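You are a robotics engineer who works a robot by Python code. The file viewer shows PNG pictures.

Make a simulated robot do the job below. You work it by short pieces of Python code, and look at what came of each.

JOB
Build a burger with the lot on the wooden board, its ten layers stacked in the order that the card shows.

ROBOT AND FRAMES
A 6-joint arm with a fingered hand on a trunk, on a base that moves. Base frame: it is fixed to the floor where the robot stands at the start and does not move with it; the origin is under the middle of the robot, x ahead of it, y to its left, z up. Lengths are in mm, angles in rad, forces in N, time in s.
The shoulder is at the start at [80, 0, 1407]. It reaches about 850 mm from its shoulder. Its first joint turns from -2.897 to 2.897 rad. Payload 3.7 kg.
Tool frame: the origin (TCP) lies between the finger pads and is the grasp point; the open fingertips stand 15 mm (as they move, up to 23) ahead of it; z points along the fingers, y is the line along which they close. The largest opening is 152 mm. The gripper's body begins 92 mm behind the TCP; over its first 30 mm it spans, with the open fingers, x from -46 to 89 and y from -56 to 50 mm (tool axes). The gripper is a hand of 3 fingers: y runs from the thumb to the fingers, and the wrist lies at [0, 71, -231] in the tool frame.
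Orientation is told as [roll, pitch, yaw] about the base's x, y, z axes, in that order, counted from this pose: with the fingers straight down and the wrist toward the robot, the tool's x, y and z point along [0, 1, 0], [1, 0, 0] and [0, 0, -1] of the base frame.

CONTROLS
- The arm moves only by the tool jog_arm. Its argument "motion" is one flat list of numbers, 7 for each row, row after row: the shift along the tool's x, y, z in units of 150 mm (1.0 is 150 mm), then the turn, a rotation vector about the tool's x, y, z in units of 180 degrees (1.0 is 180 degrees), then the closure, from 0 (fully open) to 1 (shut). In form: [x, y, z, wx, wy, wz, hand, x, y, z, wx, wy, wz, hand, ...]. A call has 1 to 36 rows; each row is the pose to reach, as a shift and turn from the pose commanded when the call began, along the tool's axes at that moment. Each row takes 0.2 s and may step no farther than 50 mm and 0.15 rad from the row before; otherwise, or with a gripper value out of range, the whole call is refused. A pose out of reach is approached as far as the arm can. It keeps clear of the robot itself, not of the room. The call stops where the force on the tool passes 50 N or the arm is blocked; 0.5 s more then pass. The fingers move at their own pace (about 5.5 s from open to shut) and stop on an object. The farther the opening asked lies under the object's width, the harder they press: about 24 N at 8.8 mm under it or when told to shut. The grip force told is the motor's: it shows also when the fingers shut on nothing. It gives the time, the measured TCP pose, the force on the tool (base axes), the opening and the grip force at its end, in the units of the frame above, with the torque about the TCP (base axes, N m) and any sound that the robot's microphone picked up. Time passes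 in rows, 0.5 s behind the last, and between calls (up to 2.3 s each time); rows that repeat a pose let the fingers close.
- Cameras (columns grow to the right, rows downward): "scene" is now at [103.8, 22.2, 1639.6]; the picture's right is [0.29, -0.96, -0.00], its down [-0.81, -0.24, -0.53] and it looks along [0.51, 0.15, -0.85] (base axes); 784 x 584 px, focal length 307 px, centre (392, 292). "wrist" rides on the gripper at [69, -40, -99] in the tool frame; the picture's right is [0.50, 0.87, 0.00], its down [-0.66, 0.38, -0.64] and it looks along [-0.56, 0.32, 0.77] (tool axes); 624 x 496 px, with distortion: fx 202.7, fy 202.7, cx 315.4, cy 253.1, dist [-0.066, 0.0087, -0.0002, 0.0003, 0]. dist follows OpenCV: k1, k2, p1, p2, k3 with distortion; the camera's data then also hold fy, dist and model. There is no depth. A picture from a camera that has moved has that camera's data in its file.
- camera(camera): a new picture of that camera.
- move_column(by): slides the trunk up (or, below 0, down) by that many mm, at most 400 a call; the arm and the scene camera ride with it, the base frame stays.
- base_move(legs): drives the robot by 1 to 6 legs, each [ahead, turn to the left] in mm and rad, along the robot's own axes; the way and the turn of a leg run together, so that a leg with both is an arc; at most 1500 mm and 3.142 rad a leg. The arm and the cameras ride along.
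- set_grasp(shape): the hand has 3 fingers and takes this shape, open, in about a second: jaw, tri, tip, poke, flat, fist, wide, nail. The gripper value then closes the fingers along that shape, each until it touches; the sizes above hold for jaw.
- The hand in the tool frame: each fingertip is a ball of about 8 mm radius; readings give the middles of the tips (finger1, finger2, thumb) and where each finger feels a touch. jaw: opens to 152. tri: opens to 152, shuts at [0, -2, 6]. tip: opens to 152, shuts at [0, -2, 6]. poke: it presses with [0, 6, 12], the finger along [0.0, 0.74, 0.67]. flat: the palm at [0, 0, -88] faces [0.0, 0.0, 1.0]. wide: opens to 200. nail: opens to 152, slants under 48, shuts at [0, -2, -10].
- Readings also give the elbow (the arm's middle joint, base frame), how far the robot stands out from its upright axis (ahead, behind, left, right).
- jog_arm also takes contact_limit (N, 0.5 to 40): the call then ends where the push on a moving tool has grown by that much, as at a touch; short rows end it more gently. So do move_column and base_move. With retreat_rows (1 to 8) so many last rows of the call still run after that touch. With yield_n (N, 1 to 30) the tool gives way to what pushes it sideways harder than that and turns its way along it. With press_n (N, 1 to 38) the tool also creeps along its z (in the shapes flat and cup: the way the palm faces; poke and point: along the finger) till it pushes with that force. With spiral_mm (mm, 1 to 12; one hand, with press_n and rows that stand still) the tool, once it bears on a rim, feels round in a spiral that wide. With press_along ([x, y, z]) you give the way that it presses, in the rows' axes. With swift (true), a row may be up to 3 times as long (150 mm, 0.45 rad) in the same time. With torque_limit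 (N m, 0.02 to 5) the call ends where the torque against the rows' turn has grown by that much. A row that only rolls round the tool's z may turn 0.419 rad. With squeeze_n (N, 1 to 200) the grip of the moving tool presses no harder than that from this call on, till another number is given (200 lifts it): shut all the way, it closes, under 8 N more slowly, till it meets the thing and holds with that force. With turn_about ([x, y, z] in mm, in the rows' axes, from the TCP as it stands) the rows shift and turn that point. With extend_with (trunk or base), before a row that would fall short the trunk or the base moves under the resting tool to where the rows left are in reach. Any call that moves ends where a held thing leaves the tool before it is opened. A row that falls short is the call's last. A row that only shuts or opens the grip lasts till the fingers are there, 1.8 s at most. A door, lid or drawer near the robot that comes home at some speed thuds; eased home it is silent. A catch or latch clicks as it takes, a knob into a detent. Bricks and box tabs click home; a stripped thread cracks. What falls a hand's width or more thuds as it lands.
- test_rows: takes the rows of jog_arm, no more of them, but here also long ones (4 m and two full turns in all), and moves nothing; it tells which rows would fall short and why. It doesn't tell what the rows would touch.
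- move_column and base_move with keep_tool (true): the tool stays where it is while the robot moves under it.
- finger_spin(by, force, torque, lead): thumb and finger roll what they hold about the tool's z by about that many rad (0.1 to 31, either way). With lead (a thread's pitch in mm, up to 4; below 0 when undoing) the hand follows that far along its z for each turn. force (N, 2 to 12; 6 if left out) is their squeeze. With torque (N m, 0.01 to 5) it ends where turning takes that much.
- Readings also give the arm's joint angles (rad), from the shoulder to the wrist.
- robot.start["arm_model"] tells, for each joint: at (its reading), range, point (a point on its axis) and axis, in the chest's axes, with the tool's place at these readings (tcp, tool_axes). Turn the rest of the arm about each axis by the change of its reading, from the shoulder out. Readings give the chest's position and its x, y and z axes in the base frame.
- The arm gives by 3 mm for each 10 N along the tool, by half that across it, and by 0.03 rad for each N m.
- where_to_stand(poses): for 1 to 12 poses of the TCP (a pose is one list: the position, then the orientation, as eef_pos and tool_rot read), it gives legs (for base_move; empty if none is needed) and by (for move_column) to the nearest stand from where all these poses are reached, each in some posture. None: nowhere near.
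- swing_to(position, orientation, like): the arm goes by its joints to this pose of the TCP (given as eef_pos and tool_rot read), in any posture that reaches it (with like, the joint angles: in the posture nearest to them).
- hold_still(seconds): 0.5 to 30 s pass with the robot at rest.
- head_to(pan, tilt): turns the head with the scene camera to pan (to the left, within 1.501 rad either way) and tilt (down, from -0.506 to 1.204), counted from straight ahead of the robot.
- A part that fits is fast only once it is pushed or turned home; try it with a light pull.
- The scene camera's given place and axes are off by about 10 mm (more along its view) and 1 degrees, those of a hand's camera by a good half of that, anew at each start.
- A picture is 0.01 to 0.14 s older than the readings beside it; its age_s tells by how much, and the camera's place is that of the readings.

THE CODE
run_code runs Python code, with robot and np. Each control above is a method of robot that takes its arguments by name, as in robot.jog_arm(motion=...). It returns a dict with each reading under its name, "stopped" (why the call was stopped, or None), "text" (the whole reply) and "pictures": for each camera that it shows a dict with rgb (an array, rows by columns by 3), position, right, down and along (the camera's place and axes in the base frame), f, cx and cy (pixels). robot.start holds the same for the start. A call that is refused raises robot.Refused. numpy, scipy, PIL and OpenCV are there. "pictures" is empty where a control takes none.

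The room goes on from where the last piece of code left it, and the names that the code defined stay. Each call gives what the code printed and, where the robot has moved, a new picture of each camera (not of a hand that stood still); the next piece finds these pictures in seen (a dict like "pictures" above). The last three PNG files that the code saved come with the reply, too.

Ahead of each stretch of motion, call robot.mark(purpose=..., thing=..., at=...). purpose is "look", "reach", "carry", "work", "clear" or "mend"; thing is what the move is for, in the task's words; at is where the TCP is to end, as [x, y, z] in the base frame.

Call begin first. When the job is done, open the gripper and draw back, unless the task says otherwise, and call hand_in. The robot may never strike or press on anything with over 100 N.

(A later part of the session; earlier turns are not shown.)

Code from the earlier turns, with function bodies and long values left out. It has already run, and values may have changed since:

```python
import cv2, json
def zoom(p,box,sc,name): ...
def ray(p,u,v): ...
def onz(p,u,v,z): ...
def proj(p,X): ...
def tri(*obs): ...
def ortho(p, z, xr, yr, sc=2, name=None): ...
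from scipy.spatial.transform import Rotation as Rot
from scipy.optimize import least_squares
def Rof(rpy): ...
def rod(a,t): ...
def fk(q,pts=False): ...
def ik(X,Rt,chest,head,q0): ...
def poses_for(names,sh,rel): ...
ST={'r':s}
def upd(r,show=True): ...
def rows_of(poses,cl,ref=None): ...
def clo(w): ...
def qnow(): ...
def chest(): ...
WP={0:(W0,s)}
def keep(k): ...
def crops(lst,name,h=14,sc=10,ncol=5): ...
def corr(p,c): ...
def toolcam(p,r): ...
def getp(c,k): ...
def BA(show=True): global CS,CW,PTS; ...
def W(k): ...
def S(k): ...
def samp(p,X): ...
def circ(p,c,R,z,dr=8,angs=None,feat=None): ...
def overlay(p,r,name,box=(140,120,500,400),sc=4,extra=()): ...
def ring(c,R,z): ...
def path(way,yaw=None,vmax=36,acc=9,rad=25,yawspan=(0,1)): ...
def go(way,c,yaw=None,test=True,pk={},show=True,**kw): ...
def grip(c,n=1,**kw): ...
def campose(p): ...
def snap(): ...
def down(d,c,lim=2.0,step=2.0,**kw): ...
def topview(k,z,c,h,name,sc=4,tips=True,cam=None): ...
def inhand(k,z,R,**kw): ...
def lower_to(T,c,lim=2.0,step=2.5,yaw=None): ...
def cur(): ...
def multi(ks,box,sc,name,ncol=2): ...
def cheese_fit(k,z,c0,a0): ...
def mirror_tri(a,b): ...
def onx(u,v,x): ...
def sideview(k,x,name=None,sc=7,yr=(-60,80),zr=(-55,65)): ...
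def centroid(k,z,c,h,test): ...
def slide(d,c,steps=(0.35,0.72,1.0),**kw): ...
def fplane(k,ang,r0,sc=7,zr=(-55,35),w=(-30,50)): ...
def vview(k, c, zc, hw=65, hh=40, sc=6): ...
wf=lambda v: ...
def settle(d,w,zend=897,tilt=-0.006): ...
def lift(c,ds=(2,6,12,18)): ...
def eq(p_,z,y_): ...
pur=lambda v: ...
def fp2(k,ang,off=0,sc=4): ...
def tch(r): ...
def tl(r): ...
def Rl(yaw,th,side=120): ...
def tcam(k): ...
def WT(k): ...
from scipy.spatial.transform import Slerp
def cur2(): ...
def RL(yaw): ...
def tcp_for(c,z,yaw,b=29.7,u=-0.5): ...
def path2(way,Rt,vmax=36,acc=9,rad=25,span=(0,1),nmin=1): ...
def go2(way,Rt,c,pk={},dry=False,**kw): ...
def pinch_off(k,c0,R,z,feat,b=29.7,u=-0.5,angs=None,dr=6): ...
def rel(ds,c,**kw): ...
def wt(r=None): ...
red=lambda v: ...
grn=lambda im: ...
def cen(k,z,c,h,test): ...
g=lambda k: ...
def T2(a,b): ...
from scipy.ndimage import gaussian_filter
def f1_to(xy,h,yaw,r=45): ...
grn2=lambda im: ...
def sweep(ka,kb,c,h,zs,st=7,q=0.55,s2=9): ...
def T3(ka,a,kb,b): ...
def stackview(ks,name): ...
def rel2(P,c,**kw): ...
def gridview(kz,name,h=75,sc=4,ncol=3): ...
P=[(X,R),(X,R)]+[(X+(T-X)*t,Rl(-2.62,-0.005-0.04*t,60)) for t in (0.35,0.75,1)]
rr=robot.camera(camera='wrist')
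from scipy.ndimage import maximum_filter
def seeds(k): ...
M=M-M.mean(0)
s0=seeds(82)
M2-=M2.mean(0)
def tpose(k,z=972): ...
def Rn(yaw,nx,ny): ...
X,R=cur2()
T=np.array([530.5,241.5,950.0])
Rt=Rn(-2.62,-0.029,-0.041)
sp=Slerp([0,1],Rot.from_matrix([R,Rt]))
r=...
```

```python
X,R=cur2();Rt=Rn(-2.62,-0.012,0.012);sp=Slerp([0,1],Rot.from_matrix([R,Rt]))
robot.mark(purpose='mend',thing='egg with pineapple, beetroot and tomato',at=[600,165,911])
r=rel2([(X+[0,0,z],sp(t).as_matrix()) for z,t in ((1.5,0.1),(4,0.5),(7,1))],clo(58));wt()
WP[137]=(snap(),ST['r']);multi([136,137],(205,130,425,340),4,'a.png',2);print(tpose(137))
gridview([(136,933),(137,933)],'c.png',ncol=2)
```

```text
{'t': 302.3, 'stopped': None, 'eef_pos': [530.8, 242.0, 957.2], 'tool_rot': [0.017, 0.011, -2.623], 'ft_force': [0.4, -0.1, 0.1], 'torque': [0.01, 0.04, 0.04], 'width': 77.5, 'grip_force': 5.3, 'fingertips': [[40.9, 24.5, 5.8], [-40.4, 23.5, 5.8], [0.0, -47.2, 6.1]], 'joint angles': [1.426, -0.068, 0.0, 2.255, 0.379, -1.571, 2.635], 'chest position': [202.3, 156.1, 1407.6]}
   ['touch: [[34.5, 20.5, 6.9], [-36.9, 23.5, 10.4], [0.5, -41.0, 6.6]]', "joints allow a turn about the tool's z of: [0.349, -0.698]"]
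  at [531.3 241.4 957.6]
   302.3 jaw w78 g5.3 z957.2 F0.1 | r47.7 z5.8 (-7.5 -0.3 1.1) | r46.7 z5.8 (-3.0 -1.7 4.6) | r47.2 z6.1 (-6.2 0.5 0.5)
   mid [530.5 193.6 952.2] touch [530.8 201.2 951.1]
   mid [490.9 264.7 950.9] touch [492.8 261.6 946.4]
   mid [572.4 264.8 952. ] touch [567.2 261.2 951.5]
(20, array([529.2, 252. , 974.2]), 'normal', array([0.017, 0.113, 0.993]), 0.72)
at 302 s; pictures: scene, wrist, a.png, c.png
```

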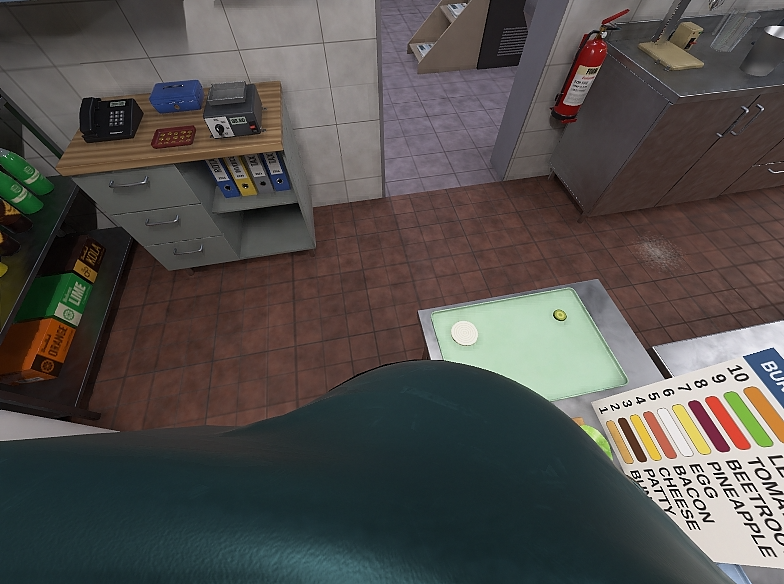

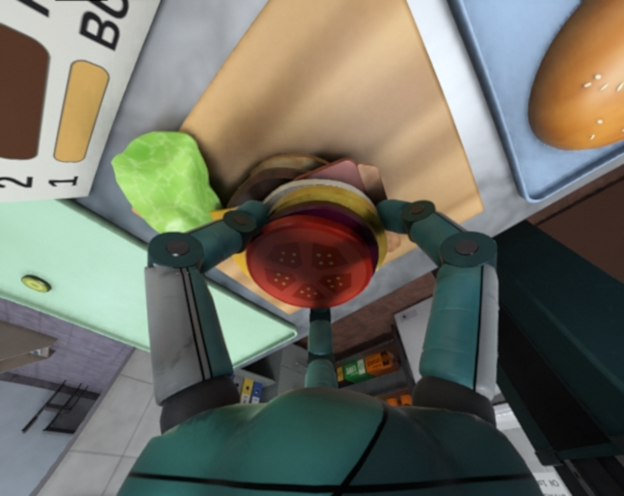

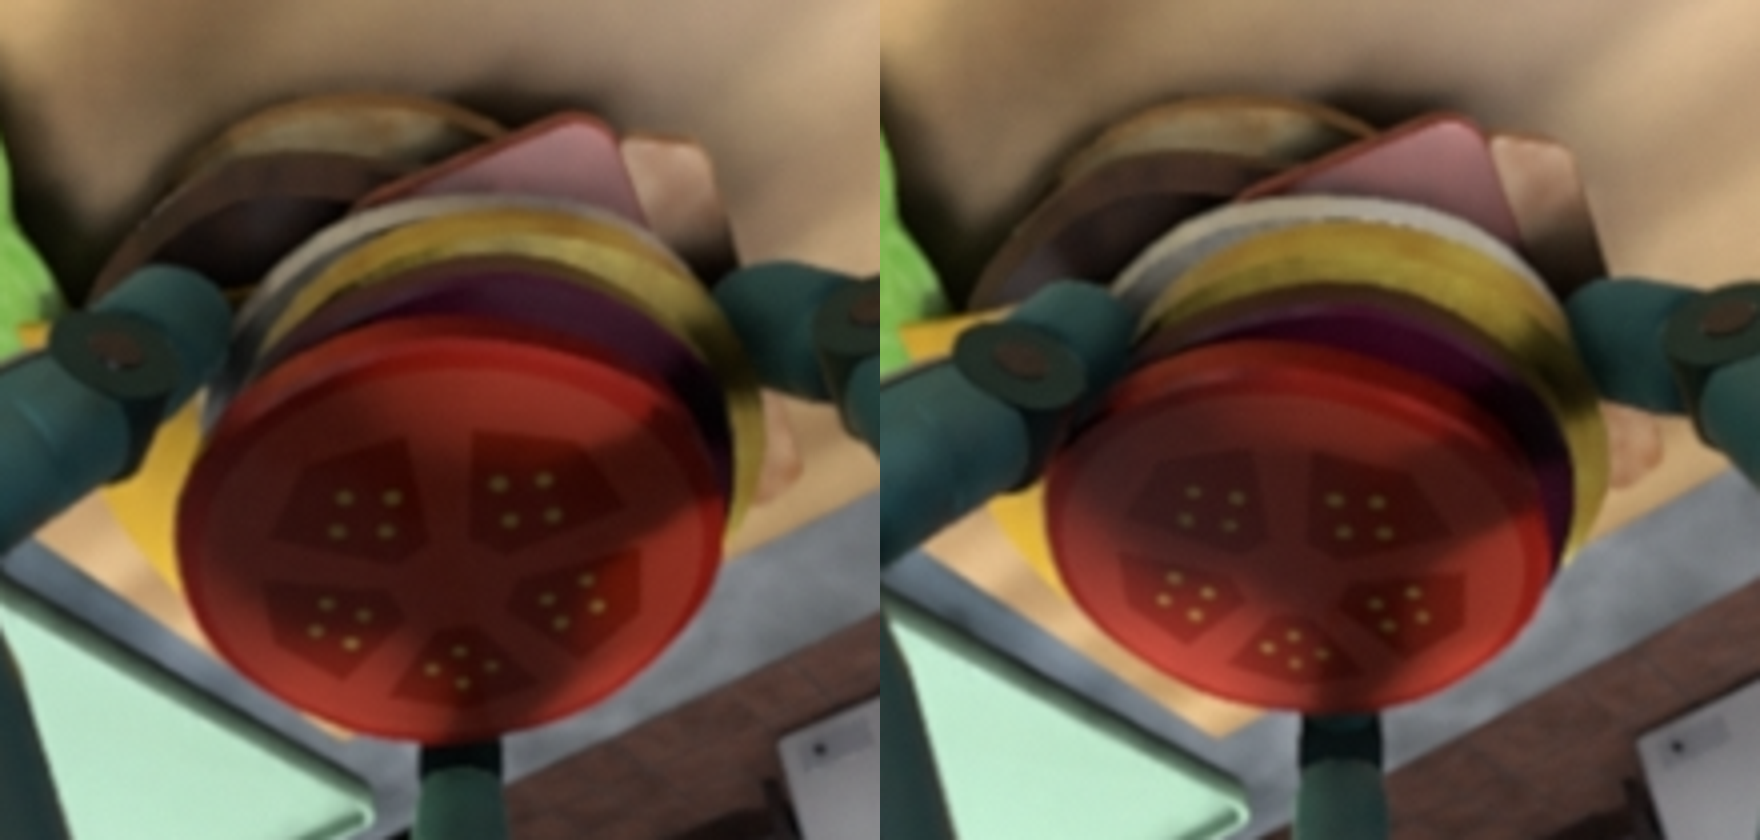

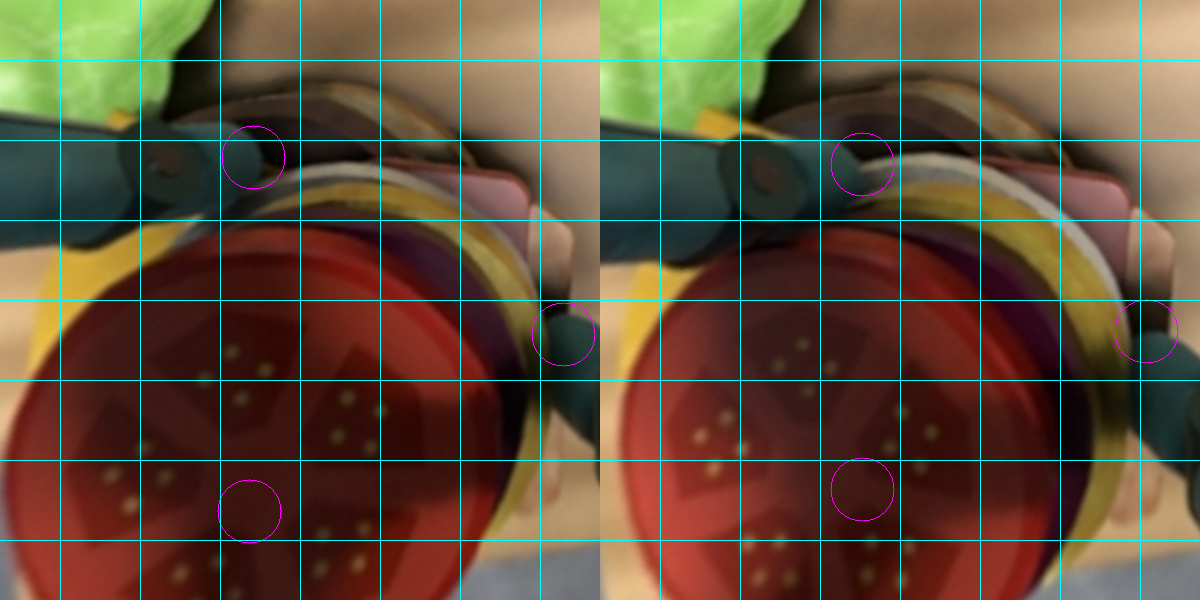

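```python
keep(138)
robot.mark(purpose='mend',thing='pineapple with beetroot and tomato',at=[531,239,957.5])
X,R=cur2();T=np.array([531,239.5,957.6]);sp=Slerp([0,1],Rot.from_matrix([R,Rn(-2.62,-0.025,-0.07)]))
r=rel2([(X,R)]+[(X+(T-X)*t,sp(t).as_matrix()) for t in (0.5,1)],[clo(86),clo(92),clo(92)]);wt()
WP[139]=(snap(),ST['r']);multi([138,139],(205,130,425,340),4,'a.png',2);print(tpose(139))
gridview([(139,933),(139,941),(139,957)],'c.png')
```

```text
{'t': 304.1, 'stopped': None, 'eef_pos': [531.7, 241.4, 956.7], 'tool_rot': [-0.049, 0.056, -2.615], 'ft_force': [-0.9, -1.1, 0.6], 'torque': [-0.02, 0.02, -0.03], 'width': 90.6, 'grip_force': 0.0, 'fingertips': [[47.2, 26.1, 6.5], [-46.7, 27.5, 6.1], [0.4, -53.9, 5.0]], 'joint angles': [1.504, -0.068, 0.0, 2.238, 0.492, -1.571, 2.606], 'chest position': [202.3, 156.2, 1407.6]}
   ["joints allow a turn about the tool's z of: [0.349, -0.873]"]
  at [531.9 240.  956.7]
   304.1 jaw w91 g0.0 z956.7 F0.6 | r53.9 z6.5 | r54.2 z6.1 | r53.9 z5.0
   mid [533.3 186.6 946.4] touch None
   mid [484.7 266.9 951.3] touch None
   mid [578.7 267.  954.7] touch None
(20, array([526.5, 239.9, 973.4]), 'normal', array([-0.039, -0.102,  0.994]), 0.24)
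at 304 s; pictures: scene, wrist, a.png, c.png
```

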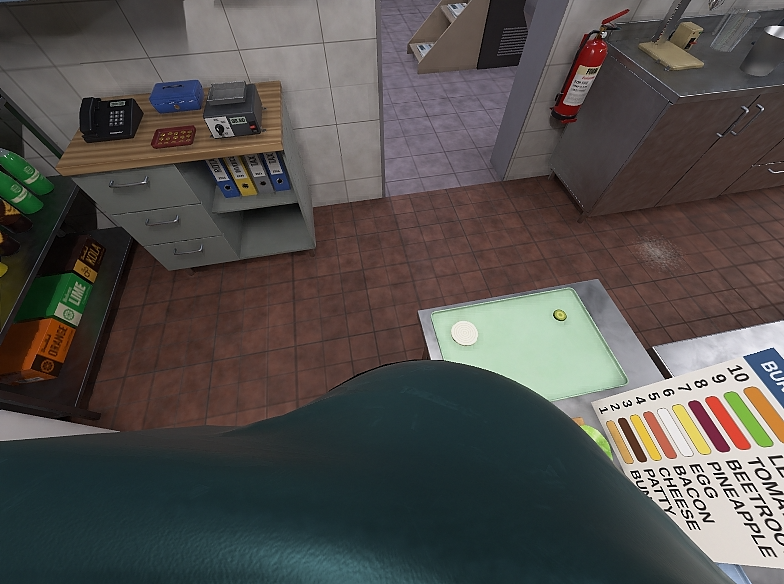

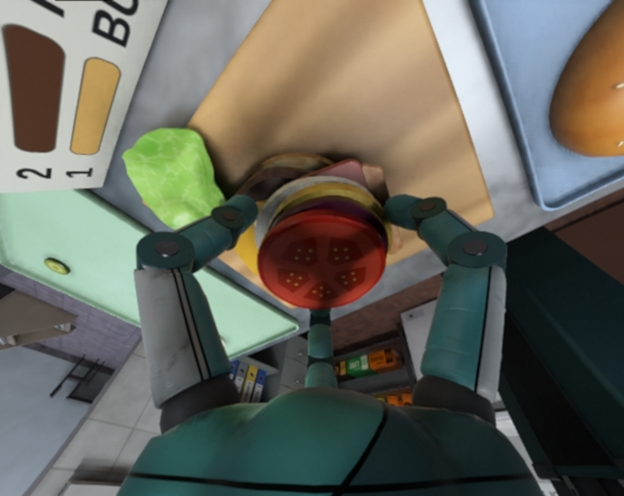

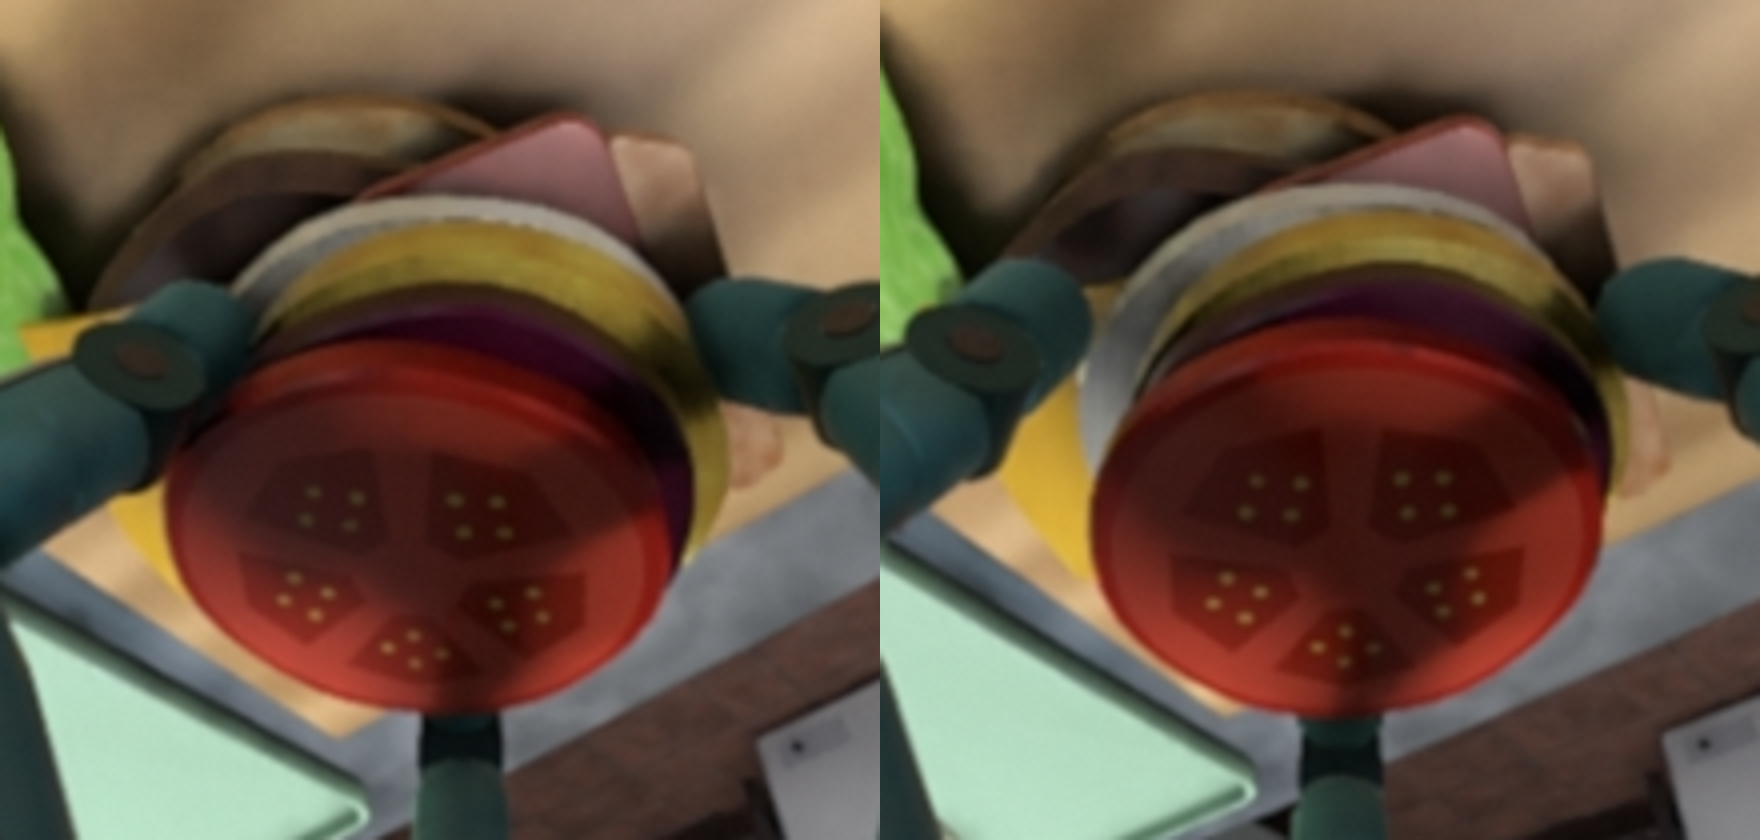

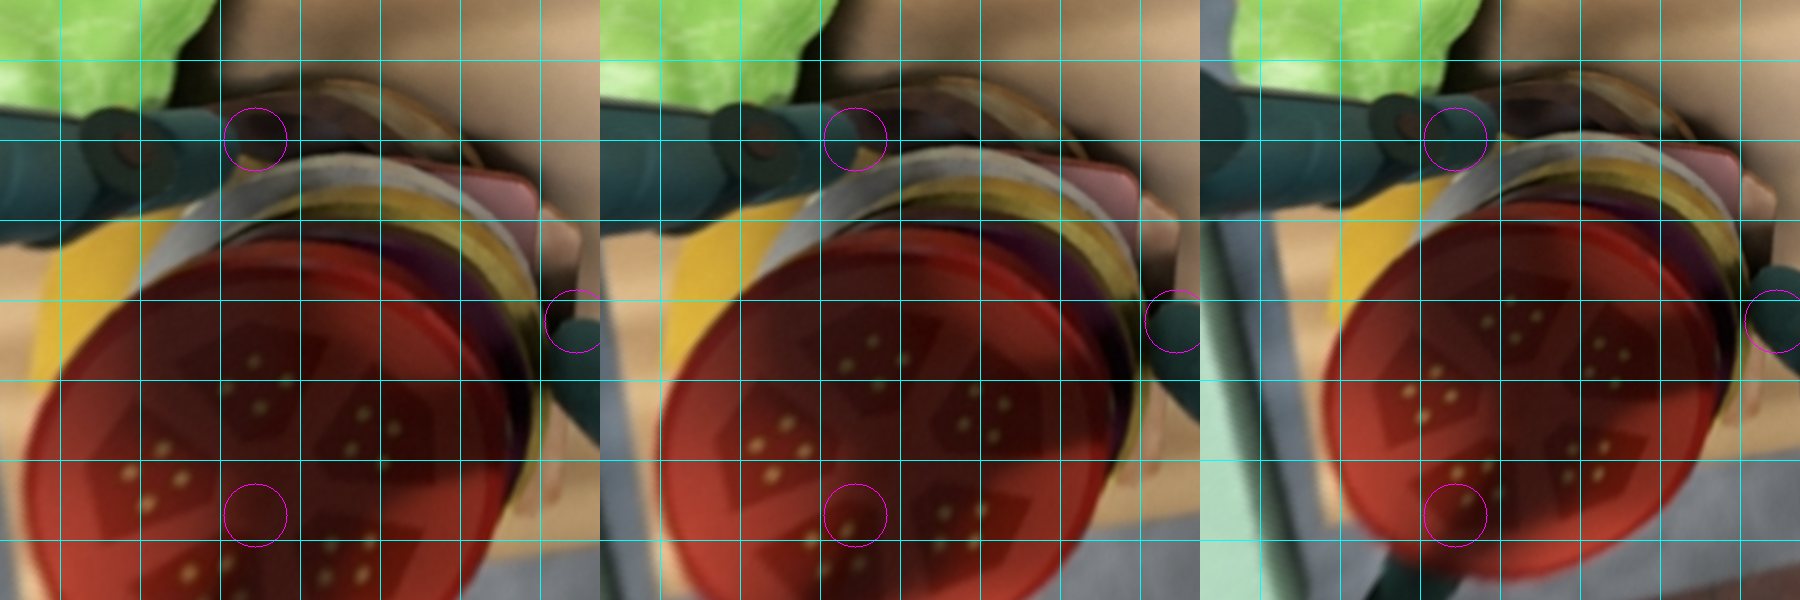

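```python
r=rel([[-1.5,-1.5,1],[-2.5,-2.5,1.5],[-2.5,-2.5,1.5]],[clo(86),clo(80),clo(55)],squeeze_n=7);wt();print(cur2()[0])
t=tch(r)
if t and all(t):
    robot.mark(purpose='mend',thing='pineapple with beetroot and tomato',at=[605,175,909])
    X,R=cur2();sp=Slerp([0,1],Rot.from_matrix([R,Rn(-2.62,0.008,0.02)]))
    r=rel2([(X+[0,0,z],sp(t).as_matrix()) for z,t in ((1.5,0),(4.5,0.2),(9,0.6),(14,1))],clo(55));wt()
WP[140]=(snap(),ST['r']);multi([139,140],(205,130,425,340),4,'a.png',2);print(tpose(140,985))
gridview([(140,933),(140,941),(140,971)],'c.png')
```

```text
{'t': 305.4, 'stopped': None, 'eef_pos': [528.4, 237.5, 957.6], 'tool_rot': [-0.049, 0.056, -2.616], 'ft_force': [-0.6, 0.3, 0.5], 'torque': [-0.01, 0.0, 0.01], 'width': 75.2, 'grip_force': 7.0, 'fingertips': [[39.1, 22.9, 6.2], [-38.8, 22.0, 6.3], [0.1, -46.1, 5.5]], 'joint angles': [1.517, -0.075, 0.0, 2.251, 0.499, -1.581, 2.601], 'chest position': [202.1, 156.4, 1407.6]}
   ['touch: [[34.4, 20.0, 5.0], [-34.2, 22.3, 6.7], [0.6, -41.0, 6.1]]', "joints allow a turn about the tool's z of: [0.349, -0.698]"]
  at [527.7 236.8 958.5]
   305.4 jaw w75 g7.0 z957.6 F0.5 | r45.3 z6.2 (-5.5 -0.2 -1.2) | r44.6 z6.3 (-3.8 -2.6 0.4) | r46.1 z5.5 (-5.1 0.5 0.6)
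   mid [527.8 192.  949.2] touch [527.9 197.4 950.7]
   mid [489.3 259.7 952.9] touch [491.4 255.6 952.3]
   mid [567.7 260.2 955.6] touch [563.6 257.3 954.7]
[527.72922206 236.79436515 958.51275446]
{'t': 306.7, 'stopped': None, 'eef_pos': [527.8, 238.1, 971.1], 'tool_rot': [0.019, -0.015, -2.625], 'ft_force': [0.0, -0.3, -1.4], 'torque': [0.01, -0.04, 0.03], 'width': 74.5, 'grip_force': 7.1, 'fingertips': [[39.1, 22.9, 6.2], [-38.1, 22.1, 6.0], [0.1, -46.1, 5.5]], 'joint angles': [1.424, -0.033, 0.0, 2.292, 0.361, -1.66, 2.662], 'chest position': [202.7, 156.5, 1407.6]}
   ['touch: [[34.3, 19.5, 6.2], [-33.4, 21.5, 4.2], [1.0, -40.1, 5.1]]', "joints allow a turn about the tool's z of: [0.349, -0.698]"]
  at [528.  237.4 972.1]
   306.7 jaw w74 g7.1 z971.1 F-1.4 | r45.3 z6.2 (-5.9 -0.5 0.0) | r44.0 z6.0 (-4.4 -1.8 -1.8) | r46.1 z5.5 (-6.0 0.9 -0.4)
   mid [527.4 192.  966.9] touch [528.  197.8 966.8]
   mid [490.  259.5 965.7] touch [492.8 255.7 967.6]
   mid [568.1 260.  965.8] touch [563.4 256.2 966.3]
(20, array([526. , 243.3, 986.6]), 'normal', array([0.015, 0.029, 0.999]), 0.2)
at 307 s; pictures: scene, wrist, a.png, c.png
```

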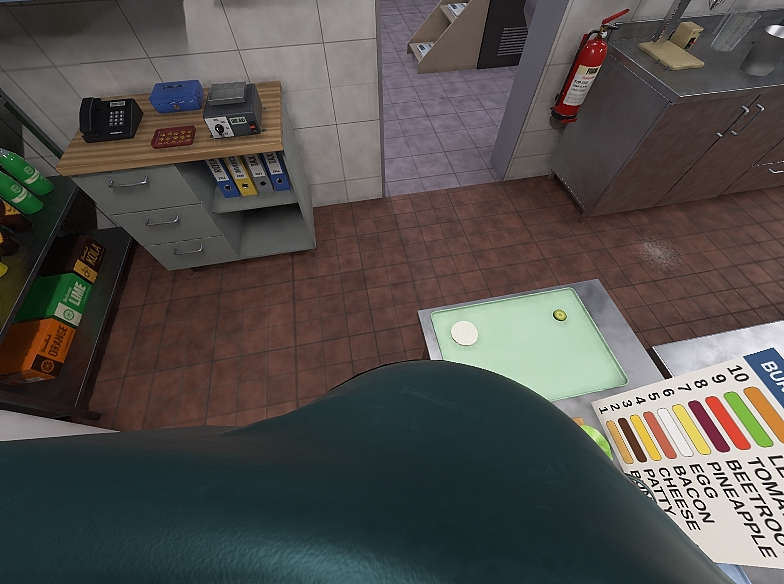

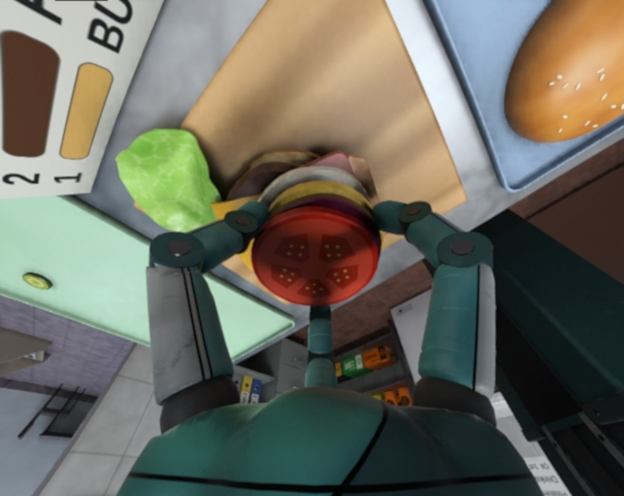

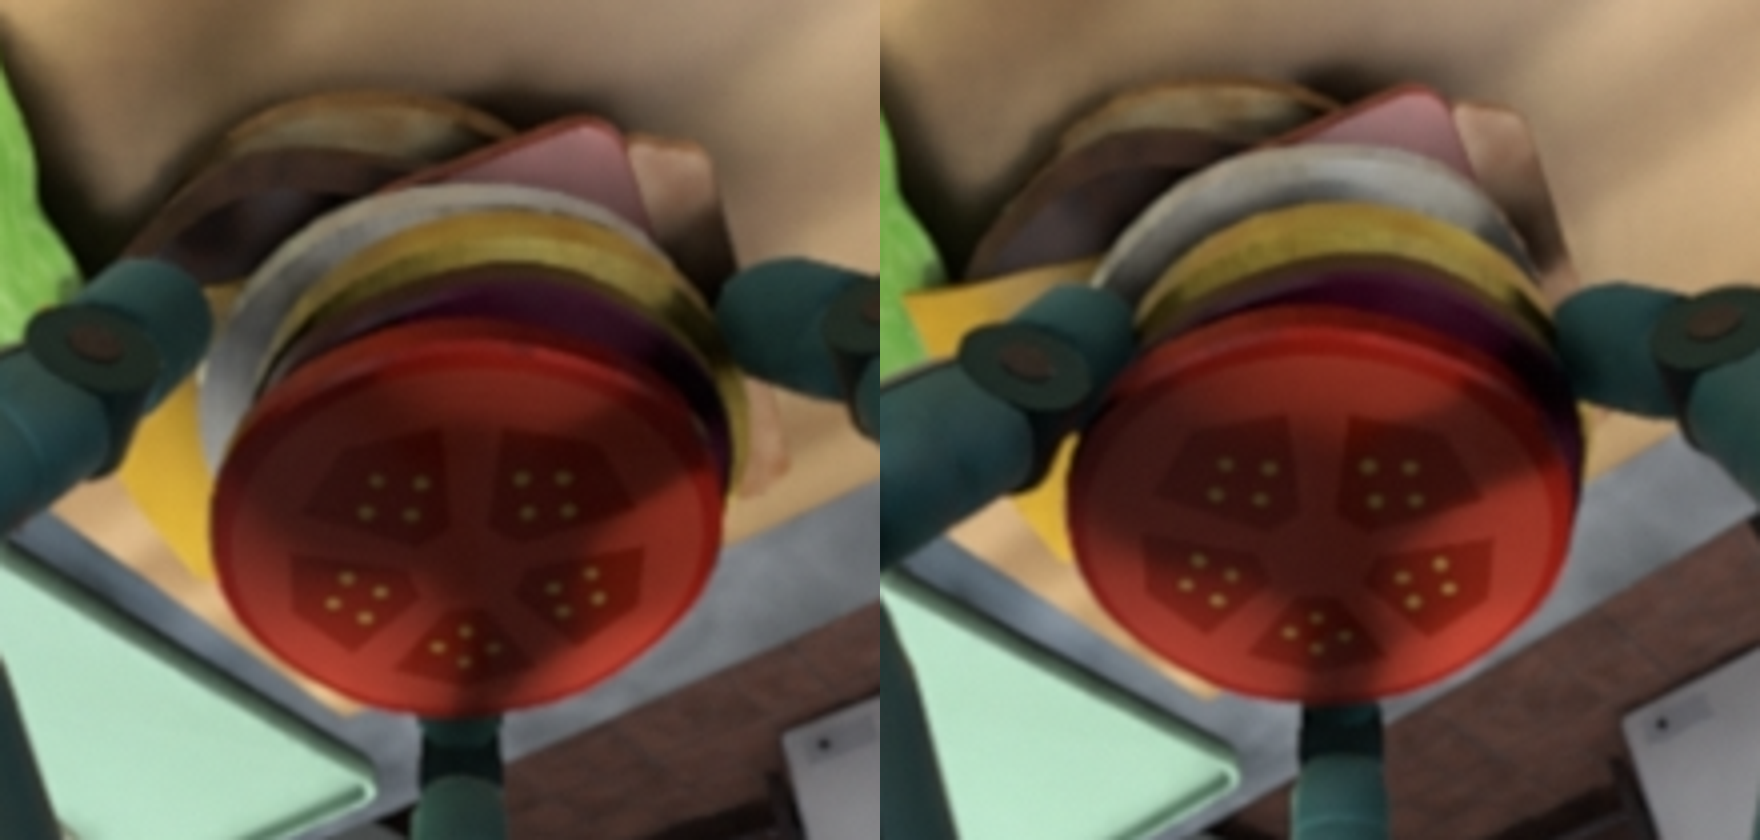

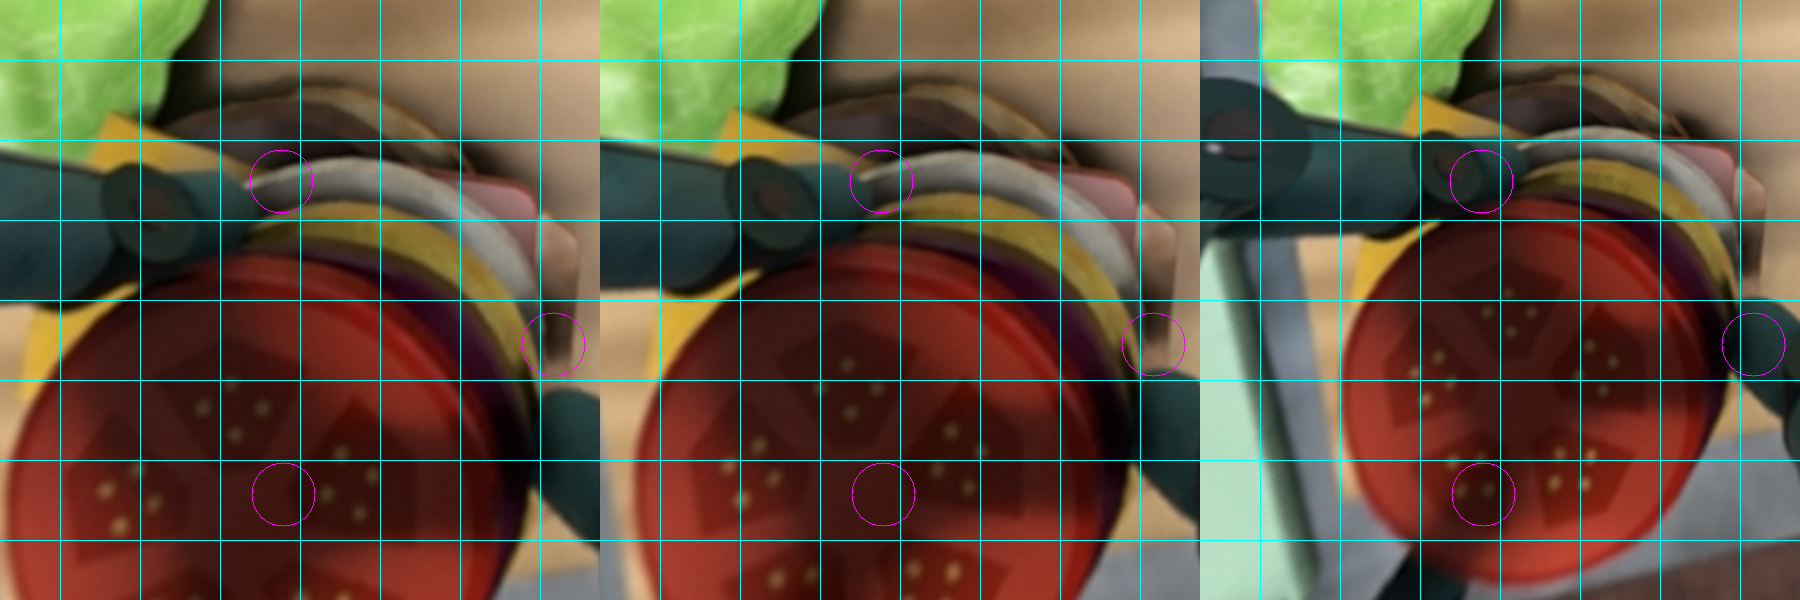

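```python
PK=np.array([690.,-45]);RP=Rn(-2.75,0,0)
robot.mark(purpose='mend',thing='pineapple with beetroot and tomato',at=[690,-45,900.5])
r=go2([[560,180,976],[680,-28,960],np.r_[PK,911]],RP,clo(55),pk=dict(vmax=32,acc=7,rad=60));wt()
WP[141]=(snap(),ST['r']);print(tpose(141,925))
if r['stopped'] is None:
    z0=cur2()[0][2]
    r=rel([[0,0,z-z0] for z in (907,904,902,900.5,899,897.5)],clo(55),contact_limit=3);wt()
```

```text
{'t': 310.1, 'stopped': None, 'eef_pos': [690.5, -44.2, 911.4], 'tool_rot': [0.0, -0.001, -2.748], 'ft_force': [0.2, 0.0, -0.9], 'torque': [-0.01, -0.02, 0.01], 'width': 74.5, 'grip_force': 7.0, 'fingertips': [[39.1, 22.9, 6.2], [-38.1, 22.1, 6.0], [0.1, -46.1, 5.5]], 'joint angles': [1.97, 0.682, 0.0, 0.939, 0.616, -1.279, 2.021], 'chest position': [202.6, 156.1, 1407.6]}
   ['touch: [[33.7, 20.3, 6.4], [-32.5, 21.3, 4.9], [0.9, -40.3, 5.0]]', "joints allow a turn about the tool's z of: [0.698, -0.524]"]
  at [689.9 -45.2 911.1]
   mid [683.8 -90.1 905. ] touch [684.1 -84.1 904.8]
   mid [654.8 -18.6 905.1] touch [657.7 -23.4 906.2]
   mid [732.5 -27.6 905.5] touch [727.4 -30.6 906. ]
(20, array([704.7, -47.3, 934.7]), 'normal', array([0.639, 0.2  , 0.742]), 4.71)
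{'t': 311.9, 'stopped': "stopped in row 6: the force on the tool changed by as much as was asked; the commanded pose now lies on the row's line, as far along as the tool got", 'eef_pos': [691.9, -44.4, 899.2], 'tool_rot': [0.005, -0.001, -2.744], 'ft_force': [0.5, -0.3, 0.0], 'torque': [-0.02, 0.03, -0.01], 'width': 74.4, 'grip_force': 7.7, 'fingertips': [[39.1, 22.9, 6.2], [-38.1, 22.1, 6.0], [0.1, -46.1, 5.5]], 'joint angles': [1.969, 0.689, 0.0, 0.881, 0.623, -1.236, 1.991], 'chest position': [202.6, 156.2, 1407.6]}
   ['touch: [[33.9, 19.1, 6.9], [-33.2, 19.7, 5.7], [0.9, -40.6, 4.9]]', "joints allow a turn about the tool's z of: [0.698, -0.524]", "stopped in row 6: the force on the tool changed by as much as was asked; the commanded pose now lies on the row's line, as far along as the tool got"]
  at [691.5 -45.3 899.7]
   311.9 jaw w74 g7.7 z899.2 F0.0 | r45.3 z6.2 (-6.4 -0.7 0.7) | r44.0 z6.0 (-5.4 -0.4 -0.3) | r46.1 z5.5 (-5.5 0.8 -0.6)
   mid [685.5 -90.2 893.7] touch [687. -84. 893.]
   mid [656.4 -18.7 893.6] touch [660.5 -22.3 893.9]
   mid [734.1 -27.6 894.2] touch [729.3 -30.4 894.8]
at 312 s; pictures: scene, wrist
```

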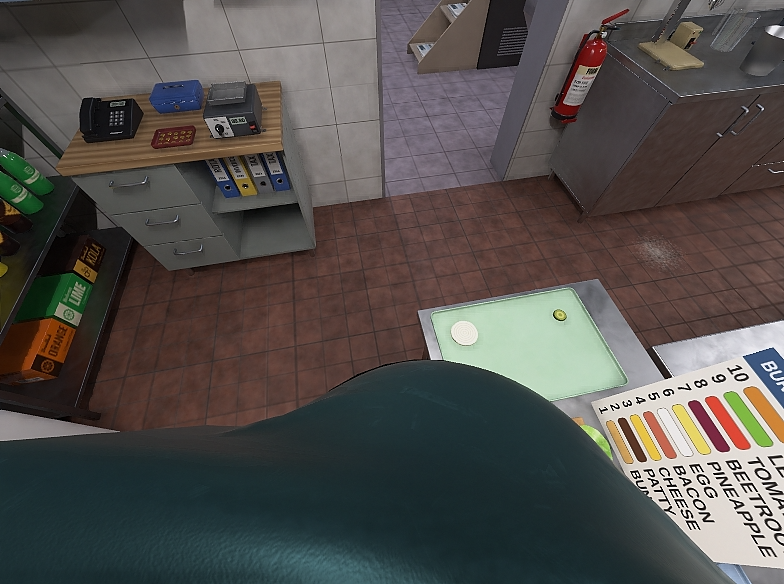

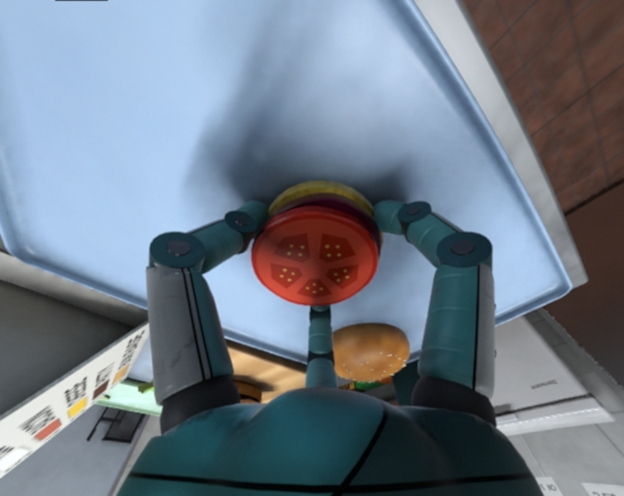

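```python
keep(142);PKX=cur2()[0].copy()
robot.mark(purpose='mend',thing='egg',at=[531,241,950])
grip(clo(103))
r=go2([PKX+[0,0,62],[580,150,982],[531,241,974]],Rn(-2.62,-0.02,-0.03),clo(103),pk=dict(vmax=44,acc=10,rad=32));wt()
WP[143]=(snap(),ST['r']);multi([143],(205,130,425,340),5,'a.png',1)
gridview([(143,931),(143,937),(143,944)],'c.png')
```

```text
{'t': 313.4, 'stopped': None, 'eef_pos': [691.5, -44.2, 899.5], 'tool_rot': [0.004, -0.001, -2.744], 'ft_force': [-0.1, 0.0, -0.7], 'torque': [0.03, -0.01, 0.01], 'width': 104.0, 'grip_force': 0.1, 'fingertips': [[51.0, 30.2, 5.6], [-52.6, 31.2, 6.1], [-0.6, -59.7, 6.7]], 'joint angles': [1.969, 0.689, 0.0, 0.88, 0.623, -1.237, 1.991], 'chest position': [202.2, 156.3, 1407.6]}
   ['mean force: [0.25, -0.01, 0.66]', "joints allow a turn about the tool's z of: [0.698, -0.524]"]
{'t': 316.3, 'stopped': None, 'eef_pos': [531.4, 241.6, 974.6], 'tool_rot': [-0.016, 0.033, -2.624], 'ft_force': [0.5, -0.6, 0.4], 'torque': [0.0, -0.01, -0.02], 'width': 103.3, 'grip_force': 0.2, 'fingertips': [[51.0, 30.2, 5.6], [-52.3, 30.3, 5.6], [-0.3, -59.4, 6.3]], 'joint angles': [1.459, -0.04, 0.0, 2.295, 0.429, -1.637, 2.66], 'chest position': [202.1, 156.5, 1407.6]}
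   ["joints allow a turn about the tool's z of: [0.349, -0.698]"]
  at [531.2 240.3 974.4]
   mid [530.4 181.3 967. ] touch None
   mid [479.1 270.9 968.6] touch None
   mid [582.8 270.2 970.1] touch None
at 316 s; pictures: scene, wrist, a.png, c.png
```

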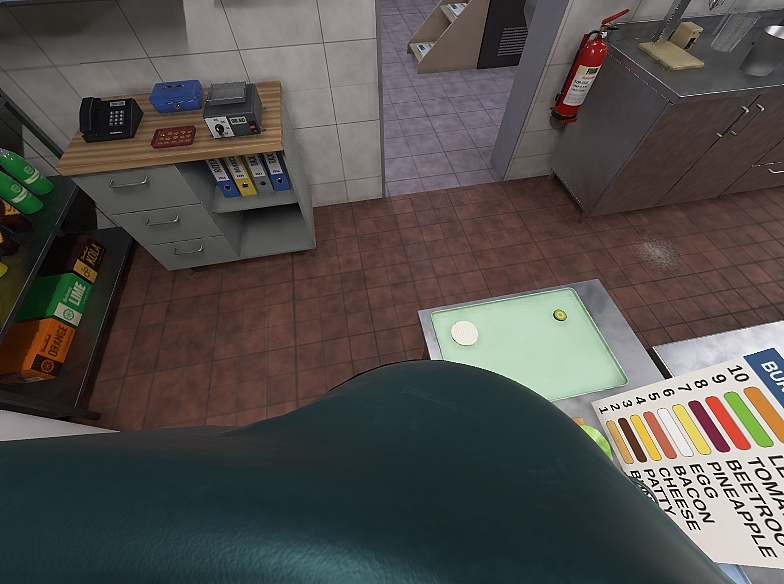

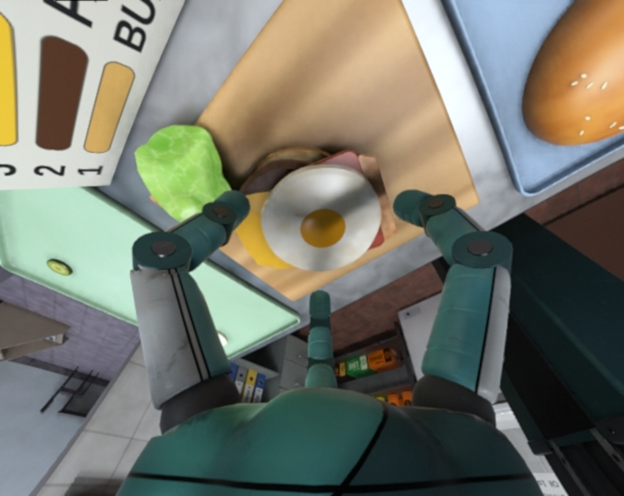

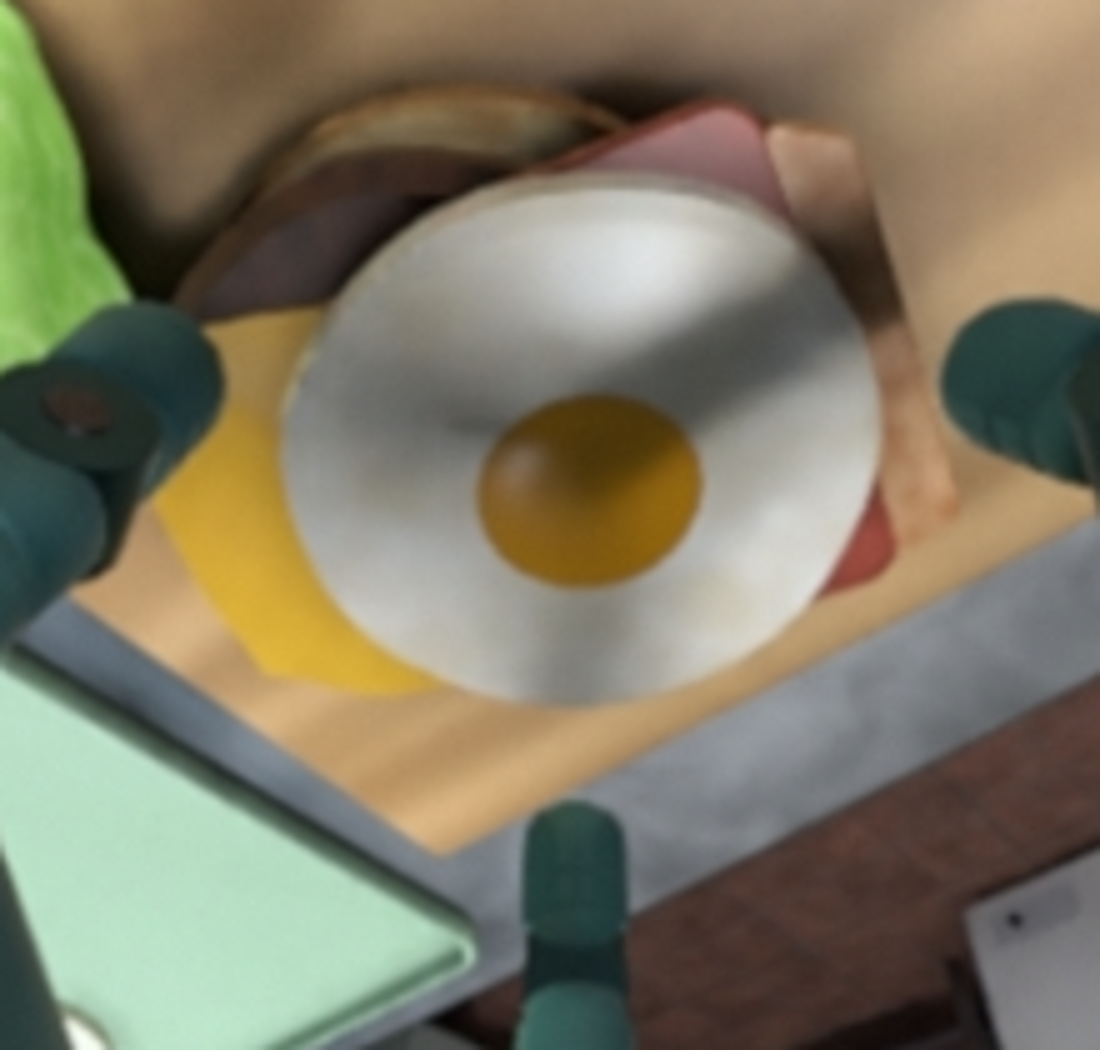

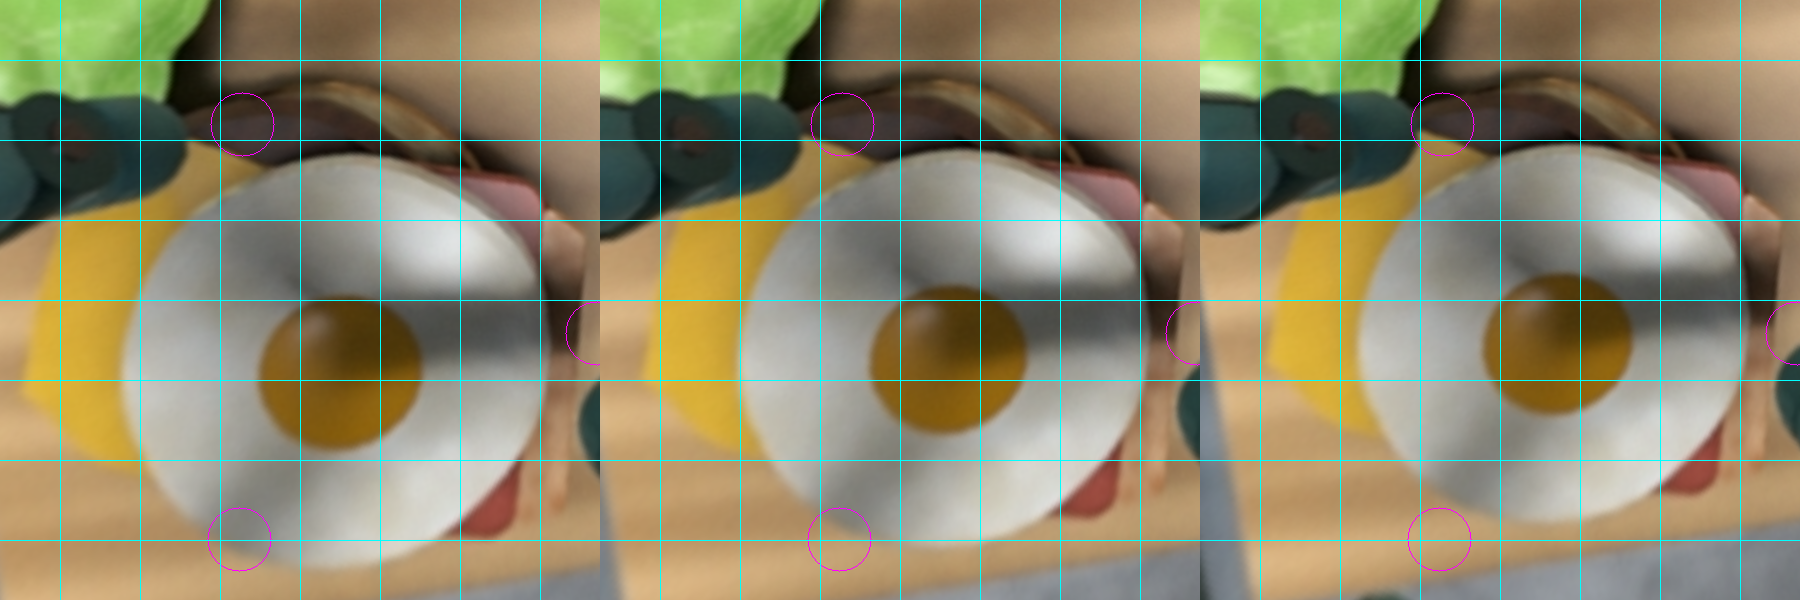

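```python
r=go2([[530.5,241.3,948]],Rn(-2.62,-0.008,-0.008),clo(100),pk=dict(vmax=9,acc=4));wt()
X=cur2()[0];dz=947.8-X[2];print(dz)
if tch(r) is None and abs(dz)<3:
    r=rel([[0,0,dz]]*3,[clo(93),clo(87),clo(58)],squeeze_n=4);wt()
    t=tch(r)
    if t and all(t):
        robot.mark(purpose='mend',thing='egg',at=[640,62,900.5])
        r=rel([[0,0,1.5],[0,0,4.5],[0,0,8]],clo(58));wt()
WP[144]=(snap(),ST['r']);multi([143,144],(205,130,425,340),4,'a.png',2)
gridview([(143,933),(144,933),(144,951)],'c.png')
```

```text
{'t': 317.6, 'stopped': None, 'eef_pos': [530.7, 243.3, 948.5], 'tool_rot': [-0.009, 0.004, -2.62], 'ft_force': [0.2, -0.1, 0.7], 'torque': [-0.01, -0.01, 0.01], 'width': 100.0, 'grip_force': 0.1, 'fingertips': [[50.9, 28.9, 5.9], [-50.3, 29.8, 6.7], [-0.4, -57.5, 6.0]], 'joint angles': [1.436, -0.07, 0.0, 2.222, 0.398, -1.555, 2.627], 'chest position': [202.4, 156.4, 1407.6]}
   ["joints allow a turn about the tool's z of: [0.349, -0.873]"]
  at [530.4 242.1 948.5]
   mid [530.8 183.7 942. ] touch None
   mid [479.5 270.9 942.1] touch None
   mid [580.1 271.2 942.7] touch None
-0.672822945434973
{'t': 319.2, 'stopped': None, 'eef_pos': [530.6, 243.1, 948.7], 'tool_rot': [-0.007, 0.006, -2.62], 'ft_force': [0.5, 0.7, 0.0], 'torque': [0.0, -0.03, 0.01], 'width': 86.6, 'grip_force': 4.4, 'fingertips': [[45.0, 27.2, 5.8], [-44.1, 26.6, 5.7], [0.3, -51.9, 6.4]], 'joint angles': [1.438, -0.07, 0.0, 2.222, 0.398, -1.555, 2.627], 'chest position': [202.3, 156.3, 1407.6]}
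   ['mean force: [0.0, 0.38, -0.07]', 'touch: [[39.3, 22.4, 7.2], [-38.3, 23.1, 5.3], [-0.8, -46.2, 2.0]]', "joints allow a turn about the tool's z of: [0.349, -0.873]"]
  at [530.3 242.  948.6]
   319.2 jaw w87 g4.4 z948.7 F0.0 | r52.6 z5.8 (-7.3 -1.3 1.4) | r51.5 z5.7 (-6.8 0.1 -0.4) | r51.9 z6.4 (-5.7 -1.1 -4.4)
   mid [529.2 189.4 942.3] touch [530.5 196.8 941. ]
   mid [485.3 267.  943.1] touch [491.2 263.7 943.4]
   mid [575.5 267.6 942.5] touch [570.  265.7 946.9]
{'t': 320.3, 'stopped': None, 'eef_pos': [530.9, 243.5, 956.4], 'tool_rot': [-0.007, 0.006, -2.62], 'ft_force': [0.1, 0.0, 0.1], 'torque': [-0.02, 0.02, 0.03], 'width': 85.5, 'grip_force': 4.4, 'fingertips': [[43.6, 26.4, 5.0], [-43.1, 25.1, 5.8], [0.3, -51.9, 6.4]], 'joint angles': [1.436, -0.059, 0.0, 2.243, 0.398, -1.585, 2.641], 'chest position': [202.3, 156.3, 1407.6]}
   ['touch: [[38.5, 23.5, 5.8], [-37.4, 21.8, 6.4], [-1.2, -45.4, 3.6]]', "joints allow a turn about the tool's z of: [0.349, -0.698]"]
  at [529.8 242.4 956.7]
   320.3 jaw w86 g4.4 z956.4 F0.1 | r51.0 z5.0 (-5.9 0.0 0.8) | r49.9 z5.8 (-6.6 0.0 0.6) | r51.9 z6.4 (-6.5 -1.5 -2.8)
   mid [528.6 191.5 951.2] touch [528.5 197.3 950.5]
   mid [486.5 267.3 951. ] touch [492.2 264.  950.4]
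   mid [574.9 268.  950.6] touch [568.5 266.  953.3]
at 320 s; pictures: scene, wrist, a.png, c.png
```

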